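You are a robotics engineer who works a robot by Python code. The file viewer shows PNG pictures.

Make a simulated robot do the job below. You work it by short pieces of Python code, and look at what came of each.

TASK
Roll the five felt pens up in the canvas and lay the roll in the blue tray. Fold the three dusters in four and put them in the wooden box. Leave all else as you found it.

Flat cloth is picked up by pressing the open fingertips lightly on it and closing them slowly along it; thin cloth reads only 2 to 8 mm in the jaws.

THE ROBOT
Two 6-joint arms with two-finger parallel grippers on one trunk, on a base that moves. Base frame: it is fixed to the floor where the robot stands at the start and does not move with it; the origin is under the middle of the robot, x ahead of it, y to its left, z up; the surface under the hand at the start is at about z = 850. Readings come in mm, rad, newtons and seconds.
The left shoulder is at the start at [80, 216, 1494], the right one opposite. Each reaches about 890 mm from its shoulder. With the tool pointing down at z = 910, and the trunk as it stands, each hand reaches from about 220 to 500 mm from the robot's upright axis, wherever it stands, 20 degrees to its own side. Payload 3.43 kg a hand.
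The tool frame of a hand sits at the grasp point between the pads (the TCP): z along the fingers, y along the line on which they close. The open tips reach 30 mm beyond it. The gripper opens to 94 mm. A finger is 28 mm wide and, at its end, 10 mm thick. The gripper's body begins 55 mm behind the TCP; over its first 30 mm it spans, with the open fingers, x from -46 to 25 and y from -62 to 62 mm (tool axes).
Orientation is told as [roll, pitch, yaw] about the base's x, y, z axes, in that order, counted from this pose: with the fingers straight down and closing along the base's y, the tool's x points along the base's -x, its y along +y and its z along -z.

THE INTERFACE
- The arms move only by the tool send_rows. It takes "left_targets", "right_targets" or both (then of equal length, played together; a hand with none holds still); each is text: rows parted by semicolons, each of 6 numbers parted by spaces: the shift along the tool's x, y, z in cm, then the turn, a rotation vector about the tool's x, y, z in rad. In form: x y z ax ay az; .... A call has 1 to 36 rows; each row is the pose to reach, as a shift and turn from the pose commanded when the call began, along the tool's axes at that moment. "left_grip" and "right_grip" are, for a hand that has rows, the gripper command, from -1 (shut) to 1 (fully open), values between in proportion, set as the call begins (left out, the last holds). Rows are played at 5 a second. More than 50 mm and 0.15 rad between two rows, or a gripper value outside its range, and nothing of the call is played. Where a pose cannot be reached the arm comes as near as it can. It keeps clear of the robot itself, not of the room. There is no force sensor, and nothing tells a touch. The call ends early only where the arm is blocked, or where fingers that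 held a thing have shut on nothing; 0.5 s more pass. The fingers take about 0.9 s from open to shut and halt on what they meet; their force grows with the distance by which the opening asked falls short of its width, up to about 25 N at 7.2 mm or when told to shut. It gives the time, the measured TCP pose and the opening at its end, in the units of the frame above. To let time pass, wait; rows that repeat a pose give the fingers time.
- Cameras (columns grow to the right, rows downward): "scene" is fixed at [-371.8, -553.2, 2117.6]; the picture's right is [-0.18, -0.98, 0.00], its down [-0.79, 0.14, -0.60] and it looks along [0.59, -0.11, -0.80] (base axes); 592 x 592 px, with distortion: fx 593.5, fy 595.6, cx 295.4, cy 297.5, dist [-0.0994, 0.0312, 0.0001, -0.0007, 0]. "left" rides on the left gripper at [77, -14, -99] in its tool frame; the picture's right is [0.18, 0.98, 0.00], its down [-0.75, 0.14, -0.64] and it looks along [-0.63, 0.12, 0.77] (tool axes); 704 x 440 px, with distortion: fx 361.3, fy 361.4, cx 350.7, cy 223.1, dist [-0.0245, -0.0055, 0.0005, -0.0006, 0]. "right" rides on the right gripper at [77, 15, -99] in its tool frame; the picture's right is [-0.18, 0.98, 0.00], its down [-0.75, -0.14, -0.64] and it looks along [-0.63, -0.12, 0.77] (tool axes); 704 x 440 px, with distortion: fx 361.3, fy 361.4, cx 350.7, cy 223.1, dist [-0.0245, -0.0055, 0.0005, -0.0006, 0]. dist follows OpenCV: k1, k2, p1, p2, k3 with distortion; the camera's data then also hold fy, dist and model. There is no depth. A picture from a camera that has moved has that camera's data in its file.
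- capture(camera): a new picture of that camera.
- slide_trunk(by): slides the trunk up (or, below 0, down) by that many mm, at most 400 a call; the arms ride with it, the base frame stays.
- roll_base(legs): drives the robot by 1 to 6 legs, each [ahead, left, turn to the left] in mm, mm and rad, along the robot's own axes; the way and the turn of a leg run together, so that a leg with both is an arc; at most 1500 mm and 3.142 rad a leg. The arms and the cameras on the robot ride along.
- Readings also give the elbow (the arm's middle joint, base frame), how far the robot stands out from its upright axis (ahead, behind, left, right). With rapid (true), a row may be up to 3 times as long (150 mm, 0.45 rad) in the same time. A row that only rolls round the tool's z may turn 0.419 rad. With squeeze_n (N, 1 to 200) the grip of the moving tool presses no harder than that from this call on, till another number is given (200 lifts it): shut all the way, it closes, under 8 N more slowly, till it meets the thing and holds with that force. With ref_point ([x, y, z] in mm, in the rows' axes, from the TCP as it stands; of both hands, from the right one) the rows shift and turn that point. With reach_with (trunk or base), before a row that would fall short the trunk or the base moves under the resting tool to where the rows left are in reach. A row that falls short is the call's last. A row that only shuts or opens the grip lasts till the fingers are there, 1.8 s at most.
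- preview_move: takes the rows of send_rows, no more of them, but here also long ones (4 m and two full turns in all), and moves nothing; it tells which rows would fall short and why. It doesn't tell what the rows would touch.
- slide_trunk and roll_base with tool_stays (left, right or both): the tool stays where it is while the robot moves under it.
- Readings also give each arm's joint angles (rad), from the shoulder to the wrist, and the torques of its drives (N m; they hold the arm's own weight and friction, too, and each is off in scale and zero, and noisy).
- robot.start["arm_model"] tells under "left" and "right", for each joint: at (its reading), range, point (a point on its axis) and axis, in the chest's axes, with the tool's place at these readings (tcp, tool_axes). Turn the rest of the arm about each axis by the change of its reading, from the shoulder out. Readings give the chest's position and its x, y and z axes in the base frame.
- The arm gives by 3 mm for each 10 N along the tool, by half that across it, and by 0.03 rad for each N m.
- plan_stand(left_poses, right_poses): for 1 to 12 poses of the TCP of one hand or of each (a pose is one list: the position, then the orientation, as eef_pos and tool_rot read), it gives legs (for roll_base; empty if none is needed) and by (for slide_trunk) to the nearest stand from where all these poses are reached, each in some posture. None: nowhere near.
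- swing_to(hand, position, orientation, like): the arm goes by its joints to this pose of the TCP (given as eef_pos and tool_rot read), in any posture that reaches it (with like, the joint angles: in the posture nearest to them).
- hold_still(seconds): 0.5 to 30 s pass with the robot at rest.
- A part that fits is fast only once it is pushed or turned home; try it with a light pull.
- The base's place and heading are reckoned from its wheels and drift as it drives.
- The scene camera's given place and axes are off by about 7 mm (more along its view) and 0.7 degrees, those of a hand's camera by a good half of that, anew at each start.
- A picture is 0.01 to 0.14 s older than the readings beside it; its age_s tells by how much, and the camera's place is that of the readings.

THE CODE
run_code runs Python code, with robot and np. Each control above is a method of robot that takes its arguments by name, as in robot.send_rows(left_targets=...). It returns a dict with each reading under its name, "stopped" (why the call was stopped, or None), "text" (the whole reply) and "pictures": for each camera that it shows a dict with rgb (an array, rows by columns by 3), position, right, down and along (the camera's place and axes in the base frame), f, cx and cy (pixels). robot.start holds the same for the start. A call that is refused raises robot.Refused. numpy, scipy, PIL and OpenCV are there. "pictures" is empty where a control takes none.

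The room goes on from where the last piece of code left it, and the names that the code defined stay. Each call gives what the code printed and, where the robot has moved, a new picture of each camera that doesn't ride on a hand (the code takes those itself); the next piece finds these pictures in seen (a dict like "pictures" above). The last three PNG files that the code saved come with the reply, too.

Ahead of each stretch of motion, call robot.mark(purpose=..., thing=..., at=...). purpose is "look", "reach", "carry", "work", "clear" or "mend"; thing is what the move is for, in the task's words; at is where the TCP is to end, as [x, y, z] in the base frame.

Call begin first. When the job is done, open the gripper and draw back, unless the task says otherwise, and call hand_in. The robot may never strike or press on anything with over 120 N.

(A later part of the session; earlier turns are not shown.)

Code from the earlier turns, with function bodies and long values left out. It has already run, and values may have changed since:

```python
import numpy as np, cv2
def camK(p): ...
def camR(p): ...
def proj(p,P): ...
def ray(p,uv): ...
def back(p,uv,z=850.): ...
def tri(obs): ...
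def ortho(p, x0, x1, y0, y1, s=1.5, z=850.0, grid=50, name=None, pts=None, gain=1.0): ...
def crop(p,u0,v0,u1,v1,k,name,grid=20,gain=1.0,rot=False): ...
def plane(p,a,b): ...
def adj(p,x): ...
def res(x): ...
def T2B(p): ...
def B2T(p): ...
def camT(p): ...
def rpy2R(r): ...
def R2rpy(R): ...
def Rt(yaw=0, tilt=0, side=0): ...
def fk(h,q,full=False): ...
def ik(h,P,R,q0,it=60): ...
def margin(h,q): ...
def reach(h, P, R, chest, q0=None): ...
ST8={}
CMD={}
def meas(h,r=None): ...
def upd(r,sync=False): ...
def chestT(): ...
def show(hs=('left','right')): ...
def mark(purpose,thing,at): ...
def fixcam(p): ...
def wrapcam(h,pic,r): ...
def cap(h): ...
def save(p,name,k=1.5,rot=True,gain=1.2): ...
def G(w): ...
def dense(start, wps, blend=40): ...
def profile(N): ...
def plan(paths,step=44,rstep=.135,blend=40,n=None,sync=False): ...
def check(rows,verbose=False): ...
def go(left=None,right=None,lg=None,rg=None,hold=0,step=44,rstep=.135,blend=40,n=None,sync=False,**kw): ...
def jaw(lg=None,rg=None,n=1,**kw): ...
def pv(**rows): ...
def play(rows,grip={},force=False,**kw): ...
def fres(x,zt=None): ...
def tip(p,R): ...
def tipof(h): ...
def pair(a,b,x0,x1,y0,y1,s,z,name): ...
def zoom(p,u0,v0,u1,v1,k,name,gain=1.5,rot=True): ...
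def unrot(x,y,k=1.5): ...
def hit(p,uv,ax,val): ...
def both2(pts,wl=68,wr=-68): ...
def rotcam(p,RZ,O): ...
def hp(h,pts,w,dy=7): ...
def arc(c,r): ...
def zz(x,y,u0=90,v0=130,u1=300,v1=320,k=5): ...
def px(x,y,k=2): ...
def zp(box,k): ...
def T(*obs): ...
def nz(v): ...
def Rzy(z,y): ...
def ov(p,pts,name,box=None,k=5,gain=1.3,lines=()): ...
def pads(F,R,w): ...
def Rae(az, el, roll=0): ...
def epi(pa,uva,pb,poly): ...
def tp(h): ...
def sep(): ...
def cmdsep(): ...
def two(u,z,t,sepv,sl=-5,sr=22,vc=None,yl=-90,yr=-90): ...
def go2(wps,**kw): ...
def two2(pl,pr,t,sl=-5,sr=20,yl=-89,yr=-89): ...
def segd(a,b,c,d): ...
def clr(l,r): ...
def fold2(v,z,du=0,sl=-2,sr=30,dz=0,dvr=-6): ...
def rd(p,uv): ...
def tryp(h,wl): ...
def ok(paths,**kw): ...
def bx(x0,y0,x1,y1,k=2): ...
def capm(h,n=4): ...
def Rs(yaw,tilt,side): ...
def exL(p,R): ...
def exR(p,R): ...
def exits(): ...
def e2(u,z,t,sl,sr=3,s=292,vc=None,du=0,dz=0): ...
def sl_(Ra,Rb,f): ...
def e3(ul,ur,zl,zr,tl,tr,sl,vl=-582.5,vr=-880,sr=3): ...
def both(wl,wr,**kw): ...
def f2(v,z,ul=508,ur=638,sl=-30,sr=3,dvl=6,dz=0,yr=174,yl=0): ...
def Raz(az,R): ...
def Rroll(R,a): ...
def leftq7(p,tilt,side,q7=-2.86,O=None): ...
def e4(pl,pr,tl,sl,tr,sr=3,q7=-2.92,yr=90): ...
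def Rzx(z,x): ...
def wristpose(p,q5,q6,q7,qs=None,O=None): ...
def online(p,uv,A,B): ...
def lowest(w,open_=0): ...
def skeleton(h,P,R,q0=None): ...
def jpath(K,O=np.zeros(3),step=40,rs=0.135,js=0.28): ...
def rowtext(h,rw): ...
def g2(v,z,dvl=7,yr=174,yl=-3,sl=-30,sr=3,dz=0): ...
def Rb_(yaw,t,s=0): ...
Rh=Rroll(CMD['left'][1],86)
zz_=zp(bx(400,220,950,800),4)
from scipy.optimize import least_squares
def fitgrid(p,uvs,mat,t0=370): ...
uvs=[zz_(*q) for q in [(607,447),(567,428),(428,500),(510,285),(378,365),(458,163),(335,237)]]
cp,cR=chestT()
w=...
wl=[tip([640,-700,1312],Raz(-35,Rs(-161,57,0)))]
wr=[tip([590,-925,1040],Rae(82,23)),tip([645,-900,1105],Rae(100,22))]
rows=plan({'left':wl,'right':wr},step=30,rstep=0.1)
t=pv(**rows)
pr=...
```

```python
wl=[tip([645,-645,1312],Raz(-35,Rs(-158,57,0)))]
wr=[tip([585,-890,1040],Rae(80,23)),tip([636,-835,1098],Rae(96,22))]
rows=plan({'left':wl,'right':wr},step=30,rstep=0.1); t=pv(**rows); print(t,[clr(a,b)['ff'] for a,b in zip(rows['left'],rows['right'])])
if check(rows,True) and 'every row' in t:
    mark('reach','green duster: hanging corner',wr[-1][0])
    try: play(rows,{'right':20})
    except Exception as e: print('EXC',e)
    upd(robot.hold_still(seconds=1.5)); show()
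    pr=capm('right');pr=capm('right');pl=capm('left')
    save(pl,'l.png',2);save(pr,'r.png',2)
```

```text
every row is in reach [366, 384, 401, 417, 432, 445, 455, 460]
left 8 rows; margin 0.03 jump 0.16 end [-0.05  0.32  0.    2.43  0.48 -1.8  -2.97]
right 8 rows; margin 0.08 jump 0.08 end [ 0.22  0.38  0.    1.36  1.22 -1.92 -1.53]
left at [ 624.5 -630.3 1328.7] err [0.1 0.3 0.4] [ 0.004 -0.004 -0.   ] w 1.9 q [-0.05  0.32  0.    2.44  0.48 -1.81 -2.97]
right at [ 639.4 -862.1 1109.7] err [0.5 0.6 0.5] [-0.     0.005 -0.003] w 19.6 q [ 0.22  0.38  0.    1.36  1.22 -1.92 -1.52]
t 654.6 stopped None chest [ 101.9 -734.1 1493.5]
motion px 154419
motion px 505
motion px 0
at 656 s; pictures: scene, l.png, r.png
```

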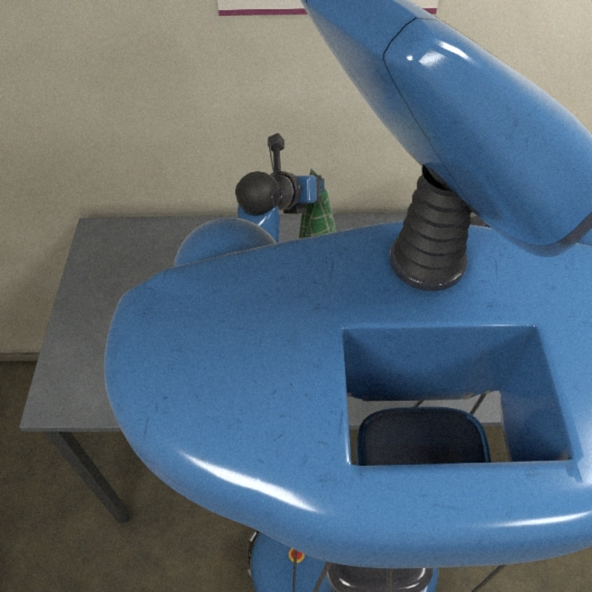

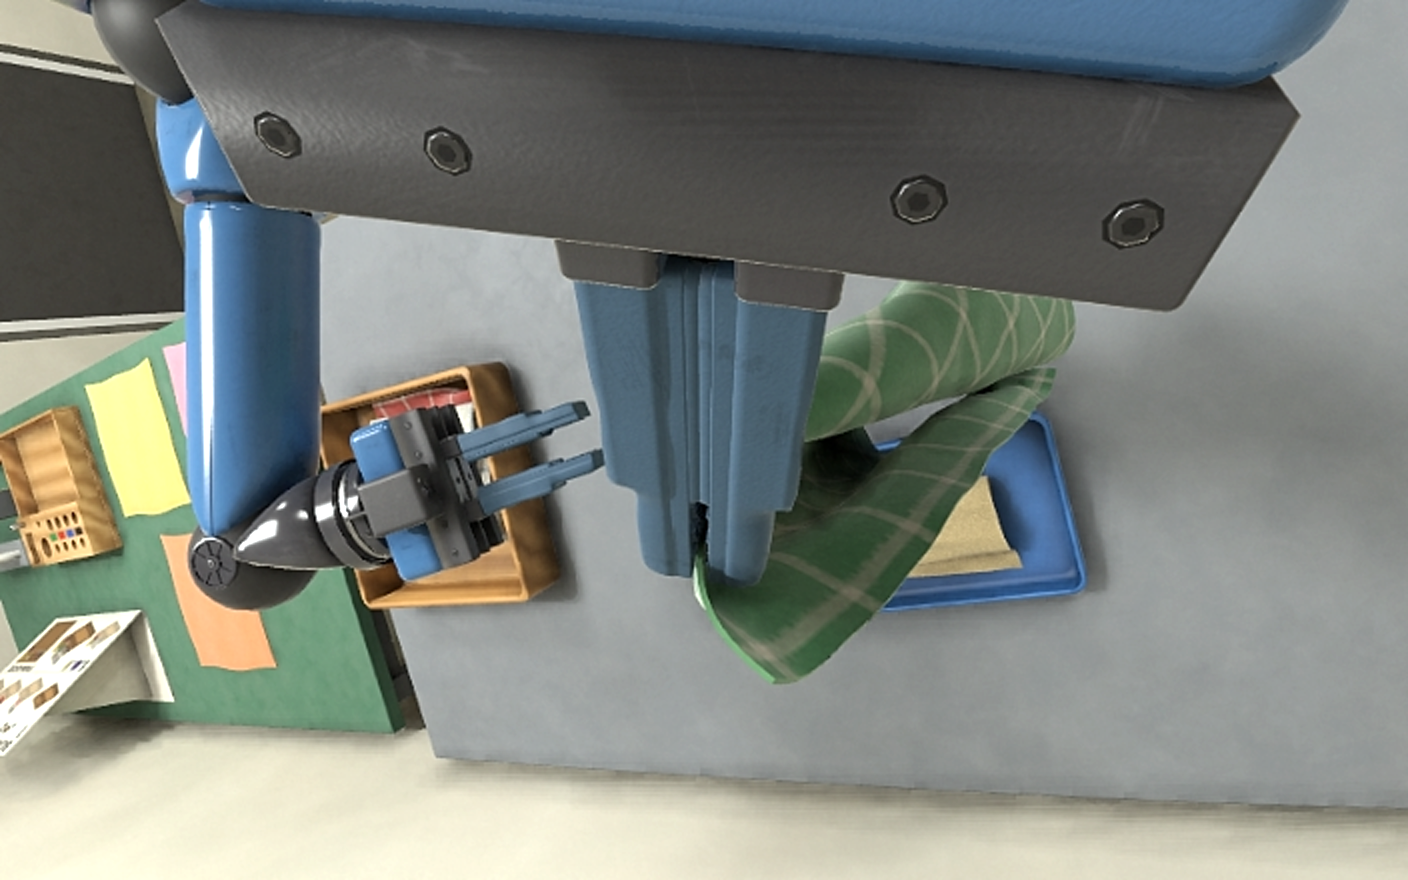

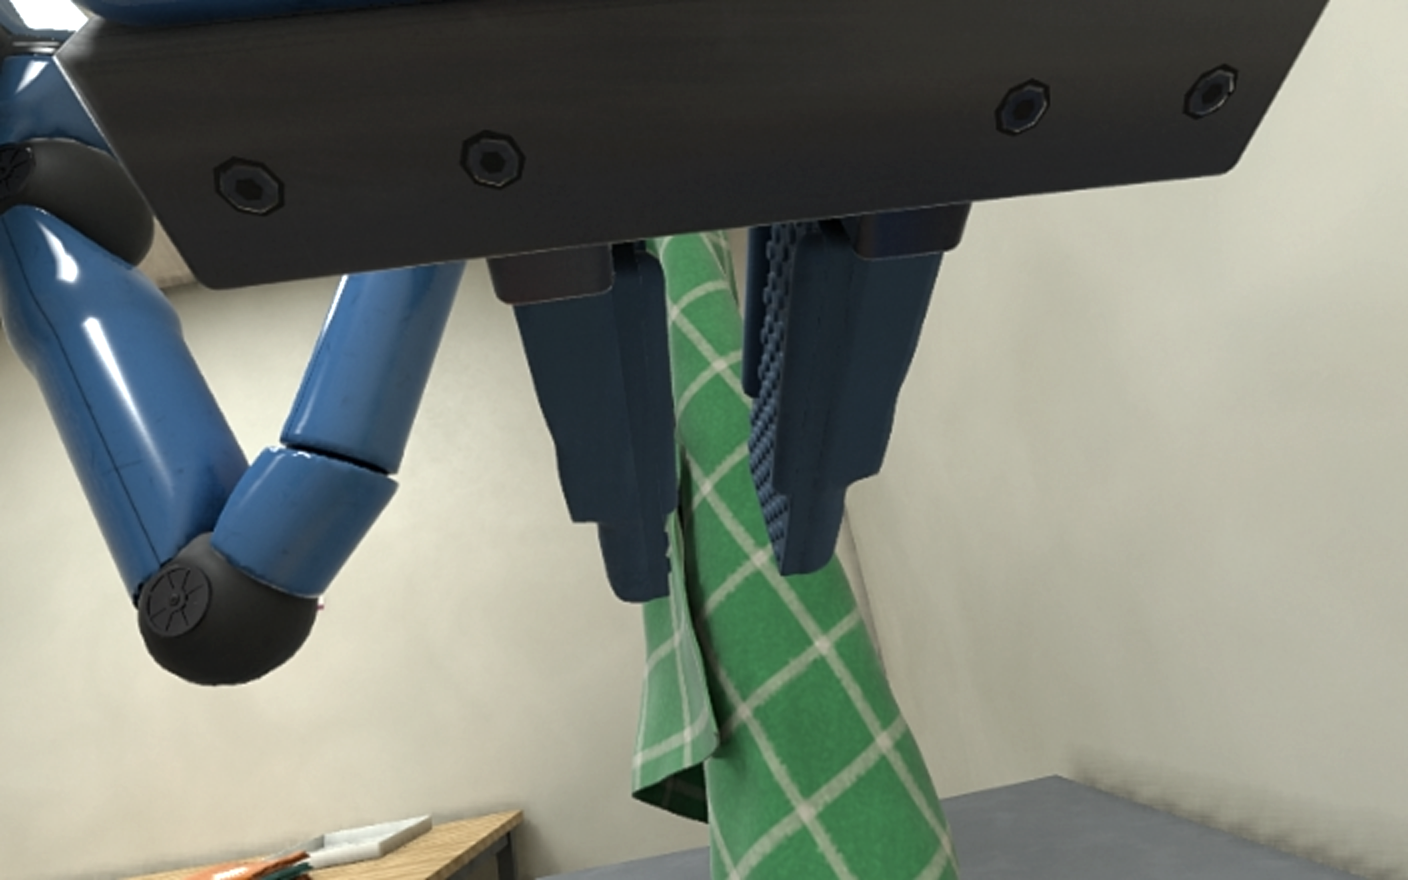

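```python
pr=capm('right',8); V3=pr; zoom(pr,*bx(600,440,900,860),5,'z1.png',1.5); z3_=zp(bx(600,440,900,860),5)
print(pr['position'].round())
```

```text
motion px 0
[ 635. -980. 1072.]
at 656 s; pictures: z1.png
```

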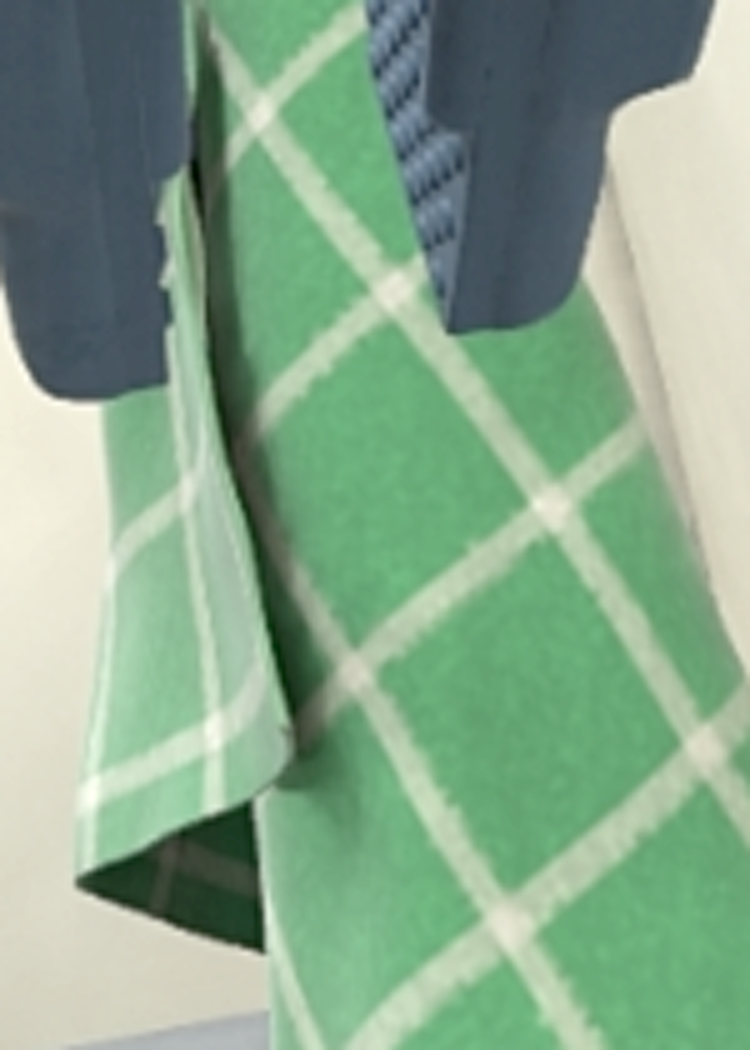

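```python
def fitgrid2(p,uvs,mat,t0s):
    D=np.array([rd(p,uv) for uv in uvs]); mat=np.array(mat,float); out=[]
    def f(t):
        X=p['position']+D*t[:,None]; r=[]
        for i in range(len(t)):
            for j in range(i):
                dm=np.linalg.norm(mat[i]-mat[j])
                if dm<58: r.append((np.linalg.norm(X[i]-X[j])-dm)*(1 if dm<45 else .5))
        return np.array(r)
    for t in t0s:
        so=least_squares(f,np.array(t,float)); out.append(((p['position']+D*so.x[:,None]).round().tolist(),round(float(np.abs(so.fun).max()),1)))
    return out
uv=[z3_(*q) for q in [(262,668),(213,730),(90,797),(226,420),(185,492),(112,565)]]
for o_ in fitgrid2(V3,uv,[(10,10),(49.5,10),(89,10),(10,49.5),(49.5,49.5),(89,49.5)],[[230,265,300,240,275,310],[260,290,320,265,295,330]]): print(o_)
uv=[z3_(*q) for q in [(355,670),(553,508),(510,925),(708,752),(397,290),(245,435)]]
for o_ in fitgrid2(V3,uv,[(0,0),(39.5,0),(0,39.5),(39.5,39.5),(39.5,-39.5),(0,-39.5)],[[250,245,245,250,260,270],[260,240,250,240,250,275]]): print(o_)
o=V3['position'];d=rd(V3,z3_(288,735)); print([(o+t*d).round() for t in (220,240,260,280)])
print('clamp',tp('left'), [round(np.linalg.norm(o+t*d-(tp('left')+CMD['left'][1]@[-14,0,-18]))) for t in (220,240,260,280)])
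```

```text
([[624.0, -703.0, 1055.0], [613.0, -666.0, 1045.0], [588.0, -637.0, 1035.0], [625.0, -692.0, 1091.0], [614.0, -655.0, 1083.0], [596.0, -622.0, 1073.0]], 2.1)
([[624.0, -703.0, 1055.0], [613.0, -666.0, 1045.0], [588.0, -637.0, 1035.0], [625.0, -692.0, 1091.0], [614.0, -655.0, 1083.0], [596.0, -622.0, 1073.0]], 2.1)
([[638.0, -692.0, 1052.0], [670.0, -703.0, 1070.0], [652.0, -707.0, 1017.0], [686.0, -697.0, 1032.0], [654.0, -704.0, 1105.0], [627.0, -680.0, 1089.0]], 1.8)
([[638.0, -694.0, 1052.0], [669.0, -710.0, 1070.0], [652.0, -708.0, 1017.0], [680.0, -728.0, 1037.0], [654.0, -705.0, 1105.0], [627.0, -682.0, 1089.0]], 1.1)
[array([ 628., -761., 1051.]), array([ 628., -741., 1049.]), array([ 627., -721., 1048.]), array([ 626., -701., 1046.])]
clamp [ 645. -645. 1312.] [288, 282, 277, 273]
at 656 s; pictures: none, as the robot has not moved
```

```python
Bg=np.array([626,-712,1047.]); Rq=Rae(101,19,0)
Fq=Bg+Rq@[-9,3,18.5]; print(Rq.round(2),Fq)
w=[tip(Fq-58*Rq[:,2],Rq)]
rows=plan({'right':w},step=24); t=pv(**rows); print(t)
if check(rows,True) and 'every row' in t:
    mark('reach','green duster: hanging corner',tip(Fq,Rq)[0])
    try: play(rows)
    except Exception as e: print('EXC',e)
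    show(('right',))
    pr=capm('right');pr=capm('right',6);V4=pr
    zoom(pr,*bx(560,420,900,860),5,'z1.png',1.5); z4_=zp(bx(560,420,900,860),5)
```

```text
[[ 0.06 -0.98 -0.18]
 [-0.32 -0.19  0.93]
 [-0.95  0.   -0.33]] [ 619.15837764 -692.52543341 1049.48665632]
every row is in reach
right 6 rows; margin 0.1 jump 0.04 end [ 0.04  0.39  0.    1.21  1.24 -1.79 -1.61]
right at [ 635.6 -774.1 1078.2] err [0.6 0.1 0.1] [0.004 0.004 0.002] w 19.6 q [ 0.04  0.39  0.    1.21  1.24 -1.79 -1.61]
t 657.2 stopped None chest [ 101.8 -733.9 1493.4]
motion px 0
motion px 0
at 657 s; pictures: scene, z1.png
```

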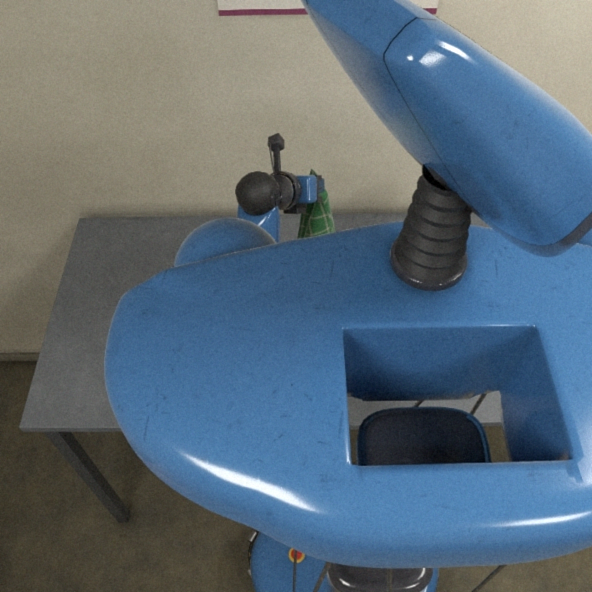

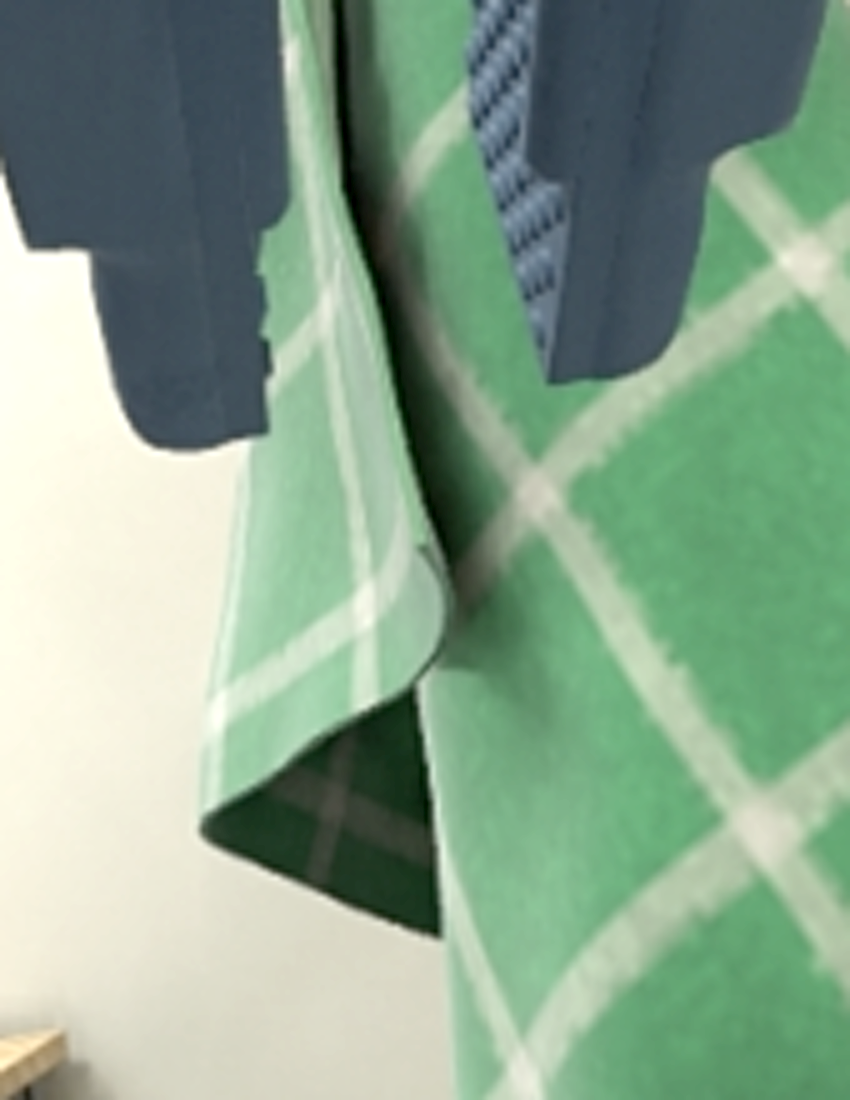

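```python
P_,R_=CMD['right']
for nm,a,b in [('B',(280,727),(419,542)),('49,10',(213,730),(365,603)),('49,49',(185,492),(328,305)),('89,10',(90,797),(217,715)),('lobe',(355,670),(537,497)),('lobe2',(510,925),(765,830)),('lobe3',(553,508),(805,262)),('hem49',(216,808),(370,706))]:
    X,e=T((V3,z3_(*a)),(V4,z4_(*b))); print(nm,X,e,'tool',(R_.T@(X-tp('right'))).round(1))
o=V4['position']
for q in [(419,542),(447,610),(400,425),(347,200)]:
    d=rd(V4,z4_(*q)); print(q,[(R_.T@(o+t*d-tp('right'))).round(1).tolist() for t in (175,190,205)])
```

```text
B [ 626.2 -710.1 1047.8] [0.5 0.5] tool [ 7.6 -3.6 41. ]
49,10 [ 614.2 -665.2 1045.3] [1. 1.] tool [-5.1 -0.3 85.6]
49,49 [ 615.4 -658.9 1083.1] [0.9 0.9] tool [-42.8  -2.7  78.9]
89,10 [ 589.3 -639.2 1036. ] [0.9 0.9] tool [ -6.1  19.1 117.3]
lobe [ 637.9 -688.7 1051.7] [0.3 0.3] tool [ -2.2 -19.1  57.4]
lobe2 [ 652.4 -708.1 1017.2] [0.4 0.4] tool [ 37.6 -29.7  48.1]
lobe3 [ 671.3 -696.  1069.6] [0.1 0.1] tool [-14.7 -50.5  38.8]
hem49 [ 612.7 -665.2 1033.7] [1. 1.] tool [ 5.8  1.1 89.7]
(419, 542) [[9.9, -3.3, 35.5], [4.0, -4.9, 49.2], [-1.9, -6.6, 62.9]]
(447, 610) [[15.9, -4.8, 37.8], [10.5, -6.5, 51.7], [5.1, -8.2, 65.5]]
(400, 425) [[0.1, -3.4, 30.9], [-6.7, -5.1, 44.2], [-13.4, -6.7, 57.5]]
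(347, 200) [[-18.7, -1.9, 19.9], [-27.1, -3.3, 32.3], [-35.5, -4.8, 44.6]]
at 657 s; pictures: none, as the robot has not moved
```

```python
Fq=tp('right')+R_@[-0.5,-0.5,59]
mark('reach','green duster: hanging corner',tip(Fq,R_)[0])
try: go(right=[tip(Fq,R_)],step=14)
except Exception as e: print('EXC',e)
show(('right',))
pr=capm('right');pr=capm('right',6)
zoom(pr,*bx(560,340,900,760),5,'z1.png',1.6)
```

```text
right at [ 624.8 -718.7 1059.2] err [-0.   0.5 -0.2] [0.003 0.005 0.001] w 19.6 q [-0.08  0.37  0.    1.18  1.24 -1.67 -1.62]
t 658.9 stopped None chest [ 101.8 -733.8 1493.4]
motion px 96054
motion px 0
at 660 s; pictures: scene, z1.png
```

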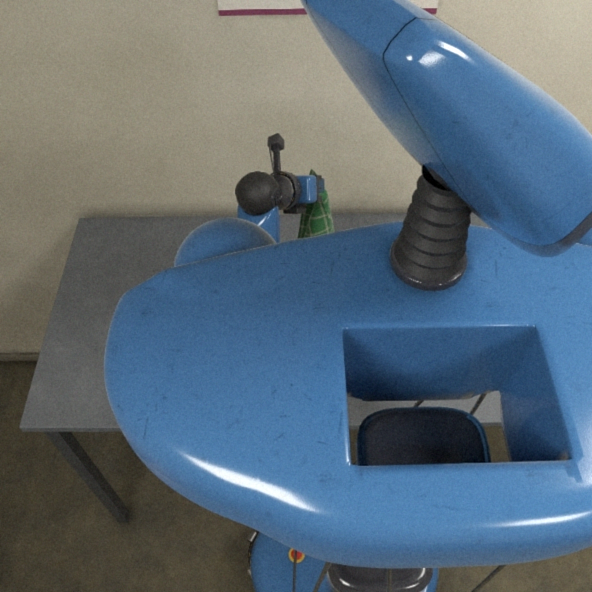

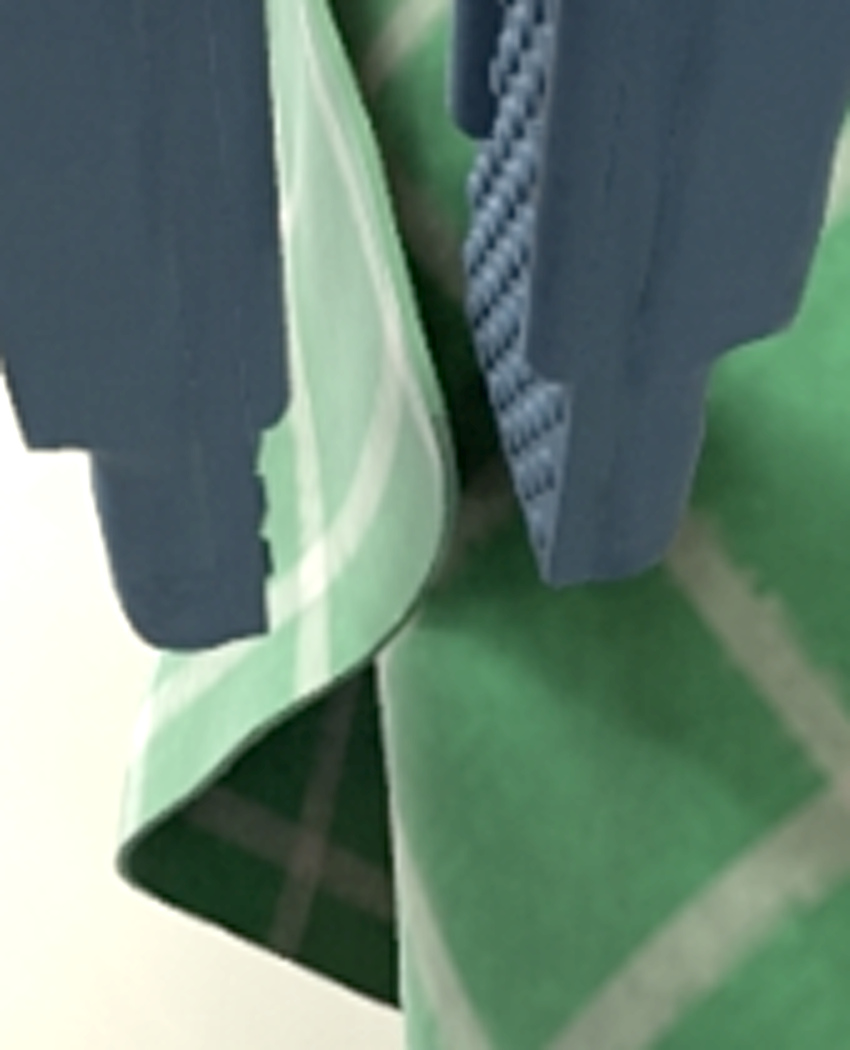

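```python
V5=pr; z5_=zp(bx(560,340,900,760),5); P_,R_=CMD['right']
def toolray(p,uv,h,axis,vals):
    P,R=meas(h); o=R.T@(p['position']-(P+30*R[:,2])); d=R.T@rd(p,uv)
    return [(o+d*(v-o[axis])/d[axis]).round(1).tolist() for v in vals]
print('B',toolray(V5,z5_(437,415),'right',0,(4,8,12)))
print('10,10',toolray(V5,z5_(398,365),'right',0,(-6,-2,2)))
print('49,10',toolray(V5,z5_(313,573),'right',0,(-8,-5,-2)))
print('notch',toolray(V5,z5_(527,372),'right',0,(14,)),'tipcorner',toolray(V5,z5_(545,583),'right',0,(14,)))
for nm,a,b in [('B',(419,542),(437,415)),('49,10',(365,603),(313,573)),('hem49',(370,706),(313,690)),('89,10',(217,715),(147,730))]:
    X,e=T((V4,z4_(*a)),(V5,z5_(*b))); print(nm,X,e,'tool',(R_.T@(X-tp('right'))).round(1))
```

```text
B [[4.0, -4.5, -10.3], [8.0, -3.5, -16.4], [12.0, -2.4, -22.6]]
10,10 [[-6.0, -3.7, -3.2], [-2.0, -2.7, -9.0], [2.0, -1.8, -14.7]]
49,10 [[-8.0, 3.7, 32.8], [-5.0, 4.1, 27.3], [-2.0, 4.6, 21.9]]
notch [[14.0, -7.7, -29.0]] tipcorner [[14.0, -11.3, 0.2]]
B [ 626.  -703.2 1048.4] [0. 0.] tool [  5.4  -4.2 -11.8]
49,10 [ 612.6 -665.3 1045.5] [2.5 2.5] tool [-4.8  1.7 26.8]
hem49 [ 612.3 -675.8 1033.8] [2.6 2.6] tool [ 9.6  4.  20.9]
89,10 [ 591.  -651.8 1035.9] [1.7 1.7] tool [-1.4 20.4 46.3]
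at 660 s; pictures: none, as the robot has not moved
```

```python
Fq=tp('right')+R_@[-1,-1,4]
try: go(right=[tip(Fq,R_)],rg=0,n=2,squeeze_n=25)
except Exception as e: print('EXC',e)
show()
pr=capm('right');pr=capm('right',6)
zoom(pr,*bx(560,340,900,760),5,'z1.png',1.6); show(('right',))
```

```text
left at [ 624.4 -630.3 1328.7] err [-0.   0.3  0.4] [ 0.004 -0.004 -0.   ] w 1.9 q [-0.05  0.32  0.    2.44  0.48 -1.81 -2.97]
right at [ 626.  -714.6 1059.2] err [1.  0.3 0.2] [0.003 0.004 0.001] w 1.9 q [-0.09  0.37  0.    1.18  1.24 -1.66 -1.62]
t 660.5 stopped None chest [ 101.9 -734.1 1493.4]
motion px 0
motion px 0
right at [ 626.  -714.6 1059.2] err [1.  0.3 0.2] [0.003 0.004 0.001] w 1.9 q [-0.09  0.37  0.    1.18  1.24 -1.66 -1.62]
t 660.5 stopped None chest [ 101.9 -734.1 1493.4]
at 661 s; pictures: scene, z1.png
```

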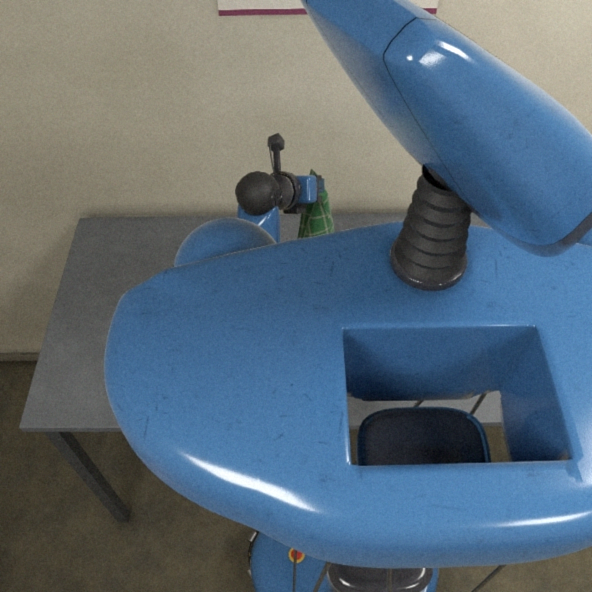

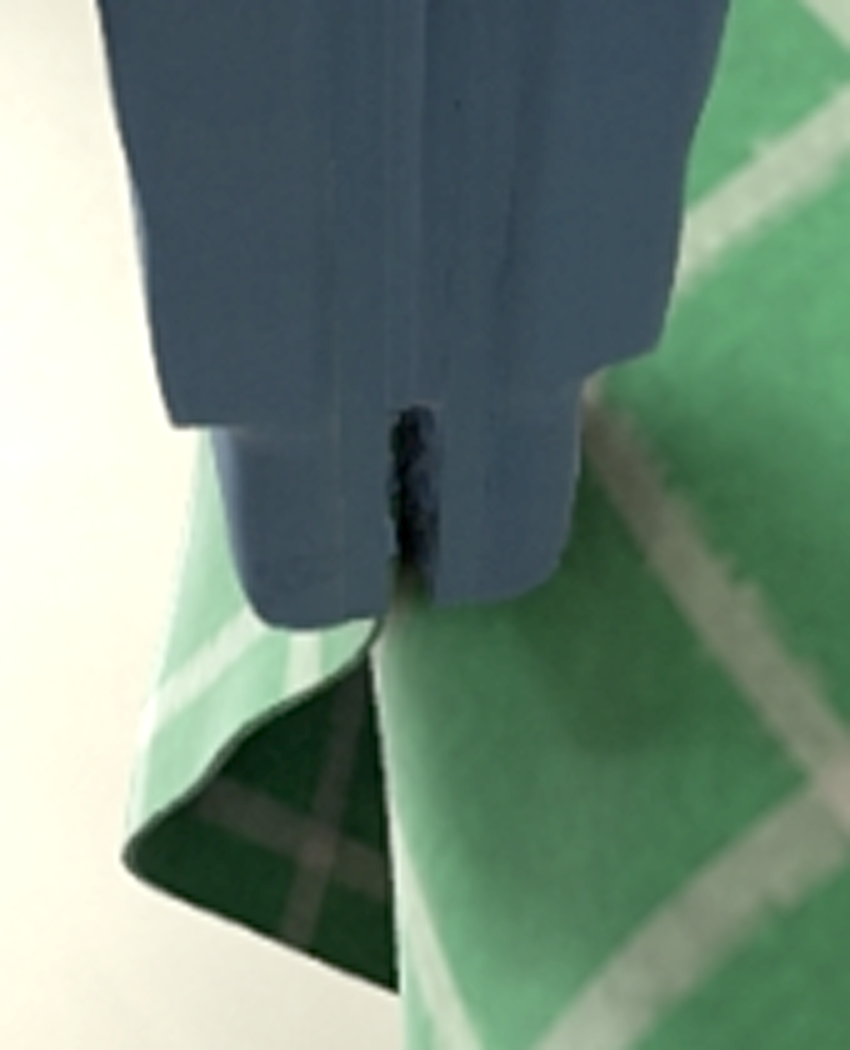

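```python
OL=np.array([-14,0,-17.]); OR=np.array([-14,0,-16.])
eL,eR=exits(); print(eL.round(),eR.round(),np.linalg.norm(eL-eR))
def h2(u,z,t,sl=14,sr=3,vl=-630,vr=-873,du=0,dz=0,tr=None,yl=-90,yr=90):
    return exL([u+du,vl,z+dz],Rs(yl,t,sl)),exR([u,vr,z],Rs(yr,t if tr is None else tr,sr))
QSEED={'left':np.array([-0.4,0.2,0,2,0,-1.7,-1.2]),'right':np.array([-0.1,0.2,0,2.2,0,-1.7,-1.5])}
for a in [(656,1235,42),(643,1194,40),(601,1151,35),(513,1065,24),(418,975,8),(480,985,5),(560,962,-2),(600,911,-8),(620,880,-12)]:
    w=h2(*a); ql=reach('left',*w[0],cp,QSEED['left']); qr=reach('right',*w[1],cp,QSEED['right'])
    print(a,ql,qr[1:3],clr(*w)['ff'],clr(*w)['hh'])
```

```text
[ 625. -637. 1310.] [ 622. -697. 1068.] 250.07756145255078
(656, 1235, 42) (array([-0.43,  0.31,  0.  ,  2.2 , -0.54, -1.87, -1.38]), 0.0, 0.14, array([ 315., -579., 1160.])) (0.0, 0.18) 229 229
(643, 1194, 40) (array([-0.44,  0.22,  0.  ,  2.18, -0.52, -1.81, -1.33]), 0.0, 0.19, array([ 287., -567., 1148.])) (0.0, 0.26) 229 229
(601, 1151, 35) (array([-0.47,  0.11,  0.  ,  2.22, -0.51, -1.83, -1.28]), 0.0, 0.17, array([ 248., -552., 1137.])) (0.0, 0.24) 229 229
(513, 1065, 24) (array([-0.55, -0.11,  0.  ,  2.23, -0.44, -1.85, -1.15]), 0.0, 0.15, array([ 178., -516., 1129.])) (0.0, 0.23) 229 229
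(418, 975, 8) (array([-0.63, -0.27,  0.  ,  2.12, -0.29, -1.88, -1.01]), 0.0, 0.13, array([ 134., -483., 1134.])) (0.0, 0.32) 229 229
(480, 985, 5) (array([-0.49, -0.09,  0.  ,  1.99, -0.27, -1.94, -1.16]), 0.0, 0.07, array([ 187., -521., 1129.])) (0.0, 0.19) 229 229
(560, 962, -2) (array([-0.37,  0.17,  0.  ,  1.63, -0.23, -1.91, -1.27]), 0.0, 0.1, array([ 271., -553., 1142.])) (0.0, 0.16) 229 229
(600, 911, -8) (array([-0.32,  0.34,  0.  ,  1.22, -0.19, -1.77, -1.28]), 0.0, 0.24, array([ 329., -568., 1164.])) (0.0, 0.28) 229 229
(620, 880, -12) (array([-0.3 ,  0.49,  0.  ,  0.88, -0.17, -1.64, -1.28]), 0.0, 0.37, array([ 375., -579., 1191.])) (0.0, 0.38) 229 229
at 661 s; pictures: none, as the robot has not moved
```

```python
RL0,RR0=CMD['left'][1],CMD['right'][1]; RL1=Rs(-90,46,14); RR1=Rs(90,44,3)
wl=[];wr=[]
for pL,phi,L_,fl,fr in [((630,-633,1312),58,240,0.22,0.25),((636,-631,1305),38,236,0.48,0.52),((640,-630,1280),18,237,0.76,0.78),((642,-630,1248),0,243,1,1)]:
    pL=np.array(pL,float); pR=pL+L_*np.array([0,-np.cos(np.radians(phi)),-np.sin(np.radians(phi))])
    wl.append(exL(pL,sl_(RL0,RL1,fl))); wr.append(exR(pR,sl_(RR0,RR1,fr)))
QSEED={}
rows,ff,t=both(wl,wr,step=30,rstep=0.12); print(len(rows['left']),ff,t)
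print([round(np.linalg.norm((a[0]+a[1]@(OL+[0,0,30]))-(b[0]+b[1]@(OR+[0,0,30])))) for a,b in zip(rows['left'],rows['right'])])
if check(rows,True) and 'every row' in t and min(ff)>112:
    mark('work','green duster: spread it',wr[-1][0])
    try: play(rows)
    except Exception as e: print('EXC',e)
    upd(robot.hold_still(seconds=1.0)); show()
    pr=capm('right');pr=capm('right');pl=capm('left')
    save(pl,'l.png',2);save(pr,'r.png',2)
```

```text
17 [410, 414, 414, 412, 410, 406, 400, 392, 379, 360, 339, 317, 295, 273, 252, 237, 229] every row is in reach
[246, 241, 239, 237, 236, 235, 234, 233, 233, 232, 233, 233, 234, 236, 238, 241, 243]
left 17 rows; margin 0.06 jump 0.11 end [-0.46  0.27  0.    2.27 -0.58 -1.84 -1.37]
right 17 rows; margin 0.16 jump 0.15 end [-0.16  0.23  0.    2.38 -0.06 -1.84 -1.47]
left at [ 630.8 -619.7 1259.3] err [ 0.3 -0.1  0.2] [ 0.004 -0.    -0.002] w 1.9 q [-0.46  0.28  0.    2.27 -0.58 -1.84 -1.38]
right at [ 634.3 -887.7 1257.4] err [ 1.5 -0.  -0.1] [ 0.     0.003 -0.   ] w 1.9 q [-0.16  0.24  0.    2.37 -0.06 -1.84 -1.47]
t 665.9 stopped None chest [ 101.8 -734.1 1493.4]
motion px 225728
motion px 105896
motion px 0
at 668 s; pictures: scene, l.png, r.png
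```

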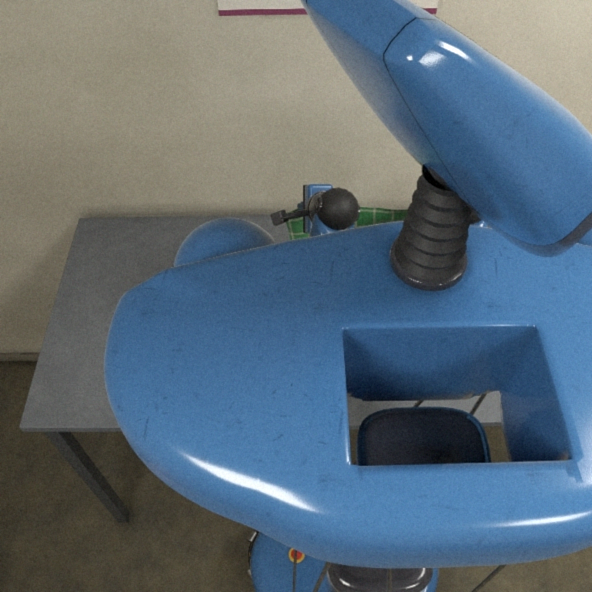

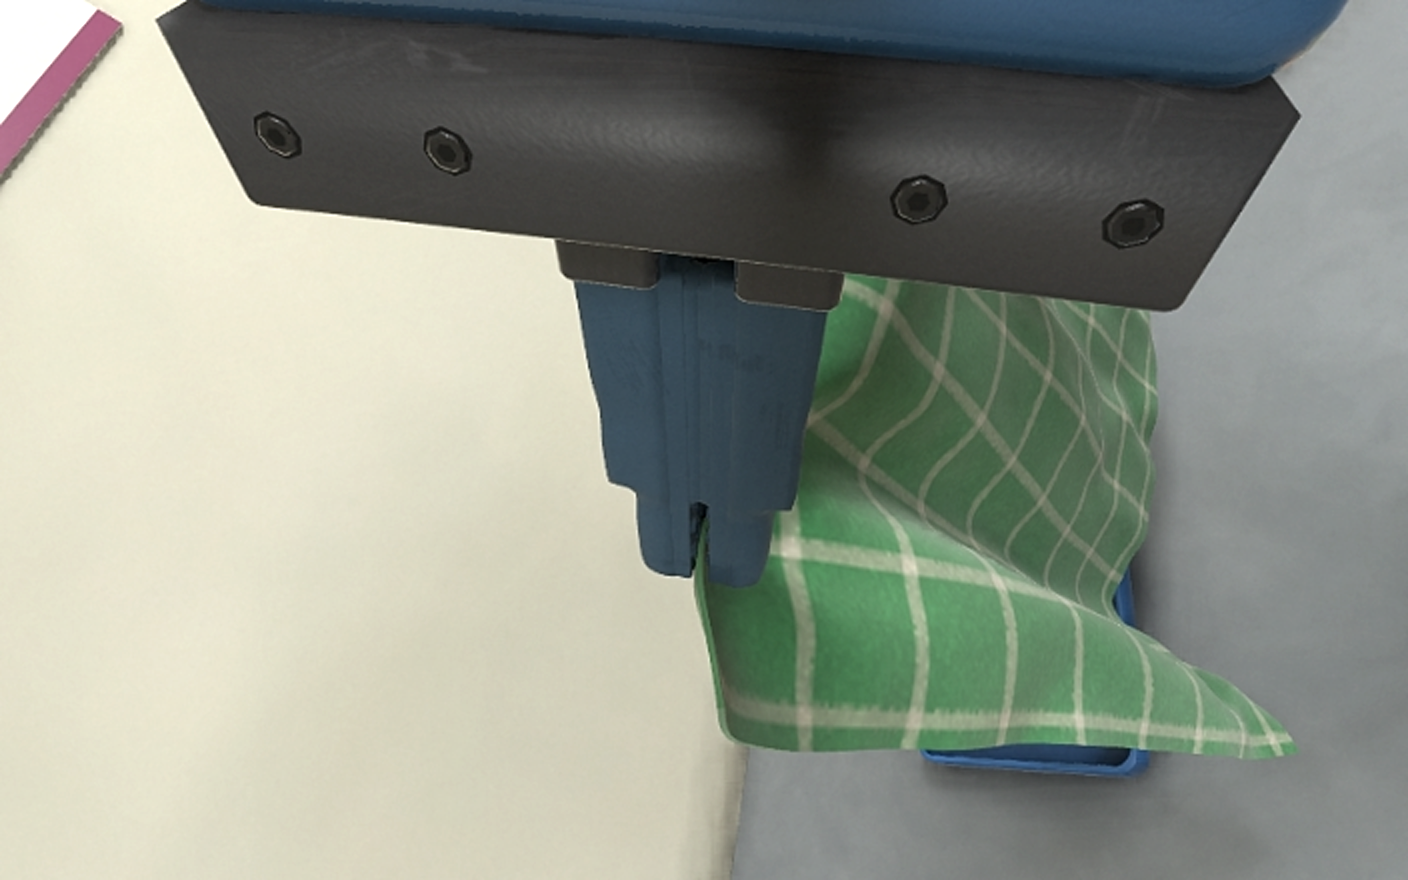

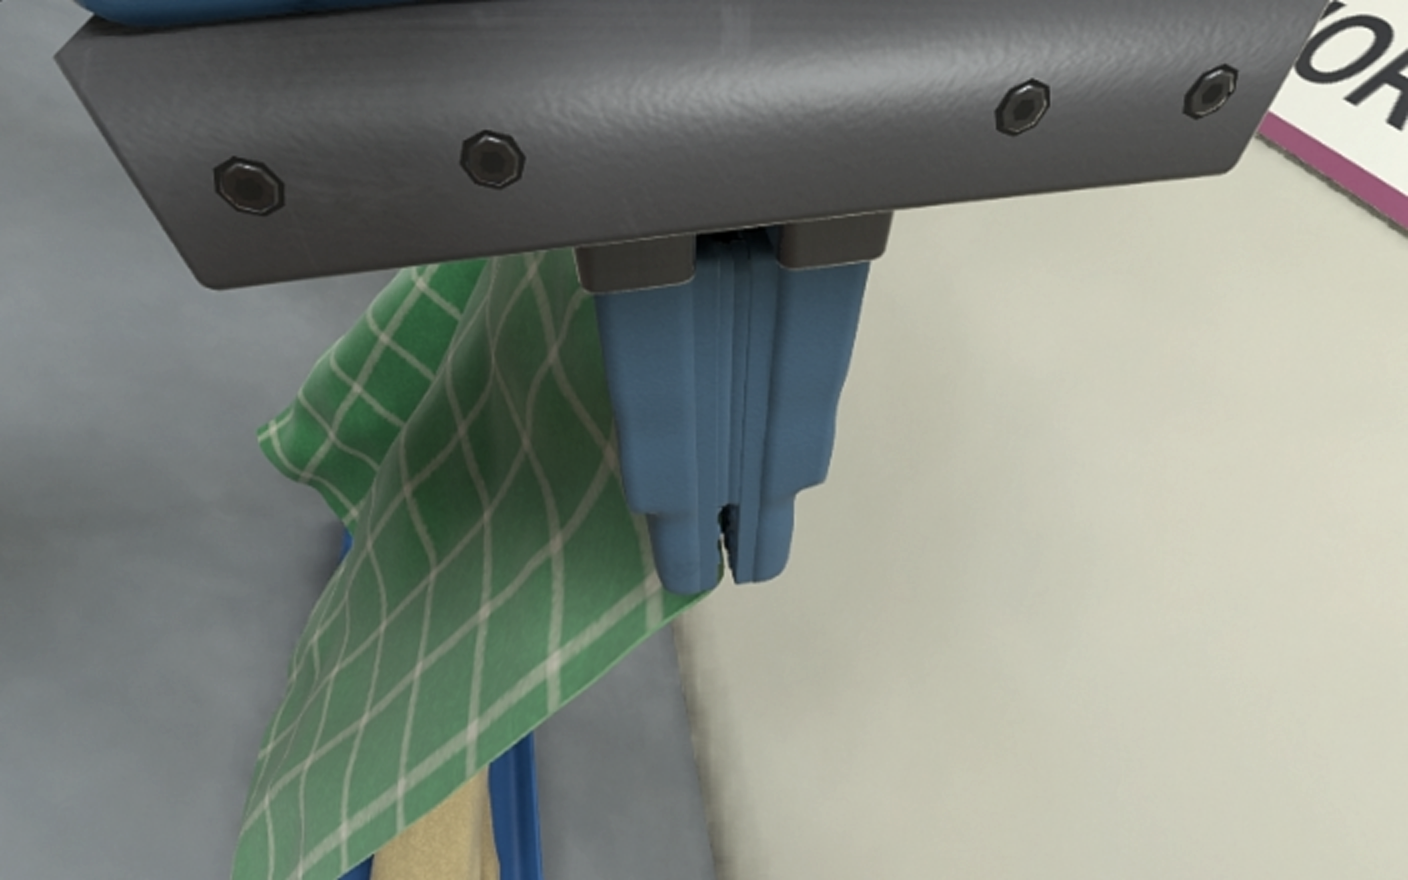

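```python
print(T((pl,px(1297,752)),(pr,px(258,432))))
for p,pts in [(pl,[(1297,752),(1200,670),(1120,620),(1140,540),(1155,430),(1150,320)]),(pr,[(258,432),(310,485),(350,530),(310,620),(270,730),(235,870)])]:
    print([back(p,px(*q),915).round() for q in pts])
print('A',toolray(pl,px(730,738),'left',1,(-4,0,4)))
print(toolray(pl,px(805,717),'left',1,(-25,-15,-5)),toolray(pl,px(793,547),'left',1,(-20,-12,-5)))
```

```text
(array([ 624.5, -616.5,  917.1]), array([2.1, 2.1]))
[array([ 623., -617.,  915.]), array([ 658., -652.,  915.]), array([ 694., -678.,  915.]), array([ 681., -722.,  915.]), array([ 668., -787.,  915.]), array([ 665., -864.,  915.])]
[array([ 627., -614.,  915.]), array([ 664., -642.,  915.]), array([ 694., -667.,  915.]), array([ 680., -735.,  915.]), array([ 672., -799.,  915.]), array([ 669., -863.,  915.])]
A [[-64.5, -4.0, 352.9], [-118.9, 0.0, 531.7], [-173.3, 4.0, 710.4]]
[[33.5, -25.0, 9.5], [81.3, -15.0, -126.7], [129.1, -5.0, -263.0]] [[-34.2, -20.0, 60.2], [144.9, -12.0, -231.5], [301.6, -5.0, -486.7]]
at 668 s; pictures: none, as the robot has not moved
```

```python
w=h2(640,1232,43,sl=28,vl=-628,vr=-874,tr=40)
rows,ff,t=both([w[0]],[w[1]],step=20,rstep=0.08); print(len(rows['left']),ff,t)
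if check(rows,True) and 'every row' in t and min(ff)>112:
    mark('work','green duster: spread it',w[0][0])
    try: play(rows)
    except Exception as e: print('EXC',e)
    upd(robot.hold_still(seconds=0.8)); show()
    pr=capm('right');pr=capm('right');pl=capm('left')
    save(pl,'l.png',2);save(pr,'r.png',2)
```

```text
5 [222, 209, 197, 187, 183] every row is in reach
left 5 rows; margin 0.11 jump 0.08 end [-0.56  0.31  0.    2.12 -0.86 -1.9  -1.34]
right 5 rows; margin 0.13 jump 0.01 end [-0.15  0.24  0.    2.34 -0.05 -1.88 -1.47]
left at [ 627.5 -622.  1245.4] err [-0.2 -0.3  0.2] [ 0.001 -0.002  0.   ] w 1.9 q [-0.56  0.31  0.    2.13 -0.86 -1.9  -1.34]
right at [ 632.9 -888.4 1242.2] err [1.4 0.3 0.1] [0.002 0.003 0.002] w 1.9 q [-0.15  0.24  0.    2.34 -0.05 -1.88 -1.47]
t 670.2 stopped None chest [ 101.8 -734.1 1493.4]
motion px 0
motion px 2
motion px 0
at 670 s; pictures: scene, l.png, r.png
```

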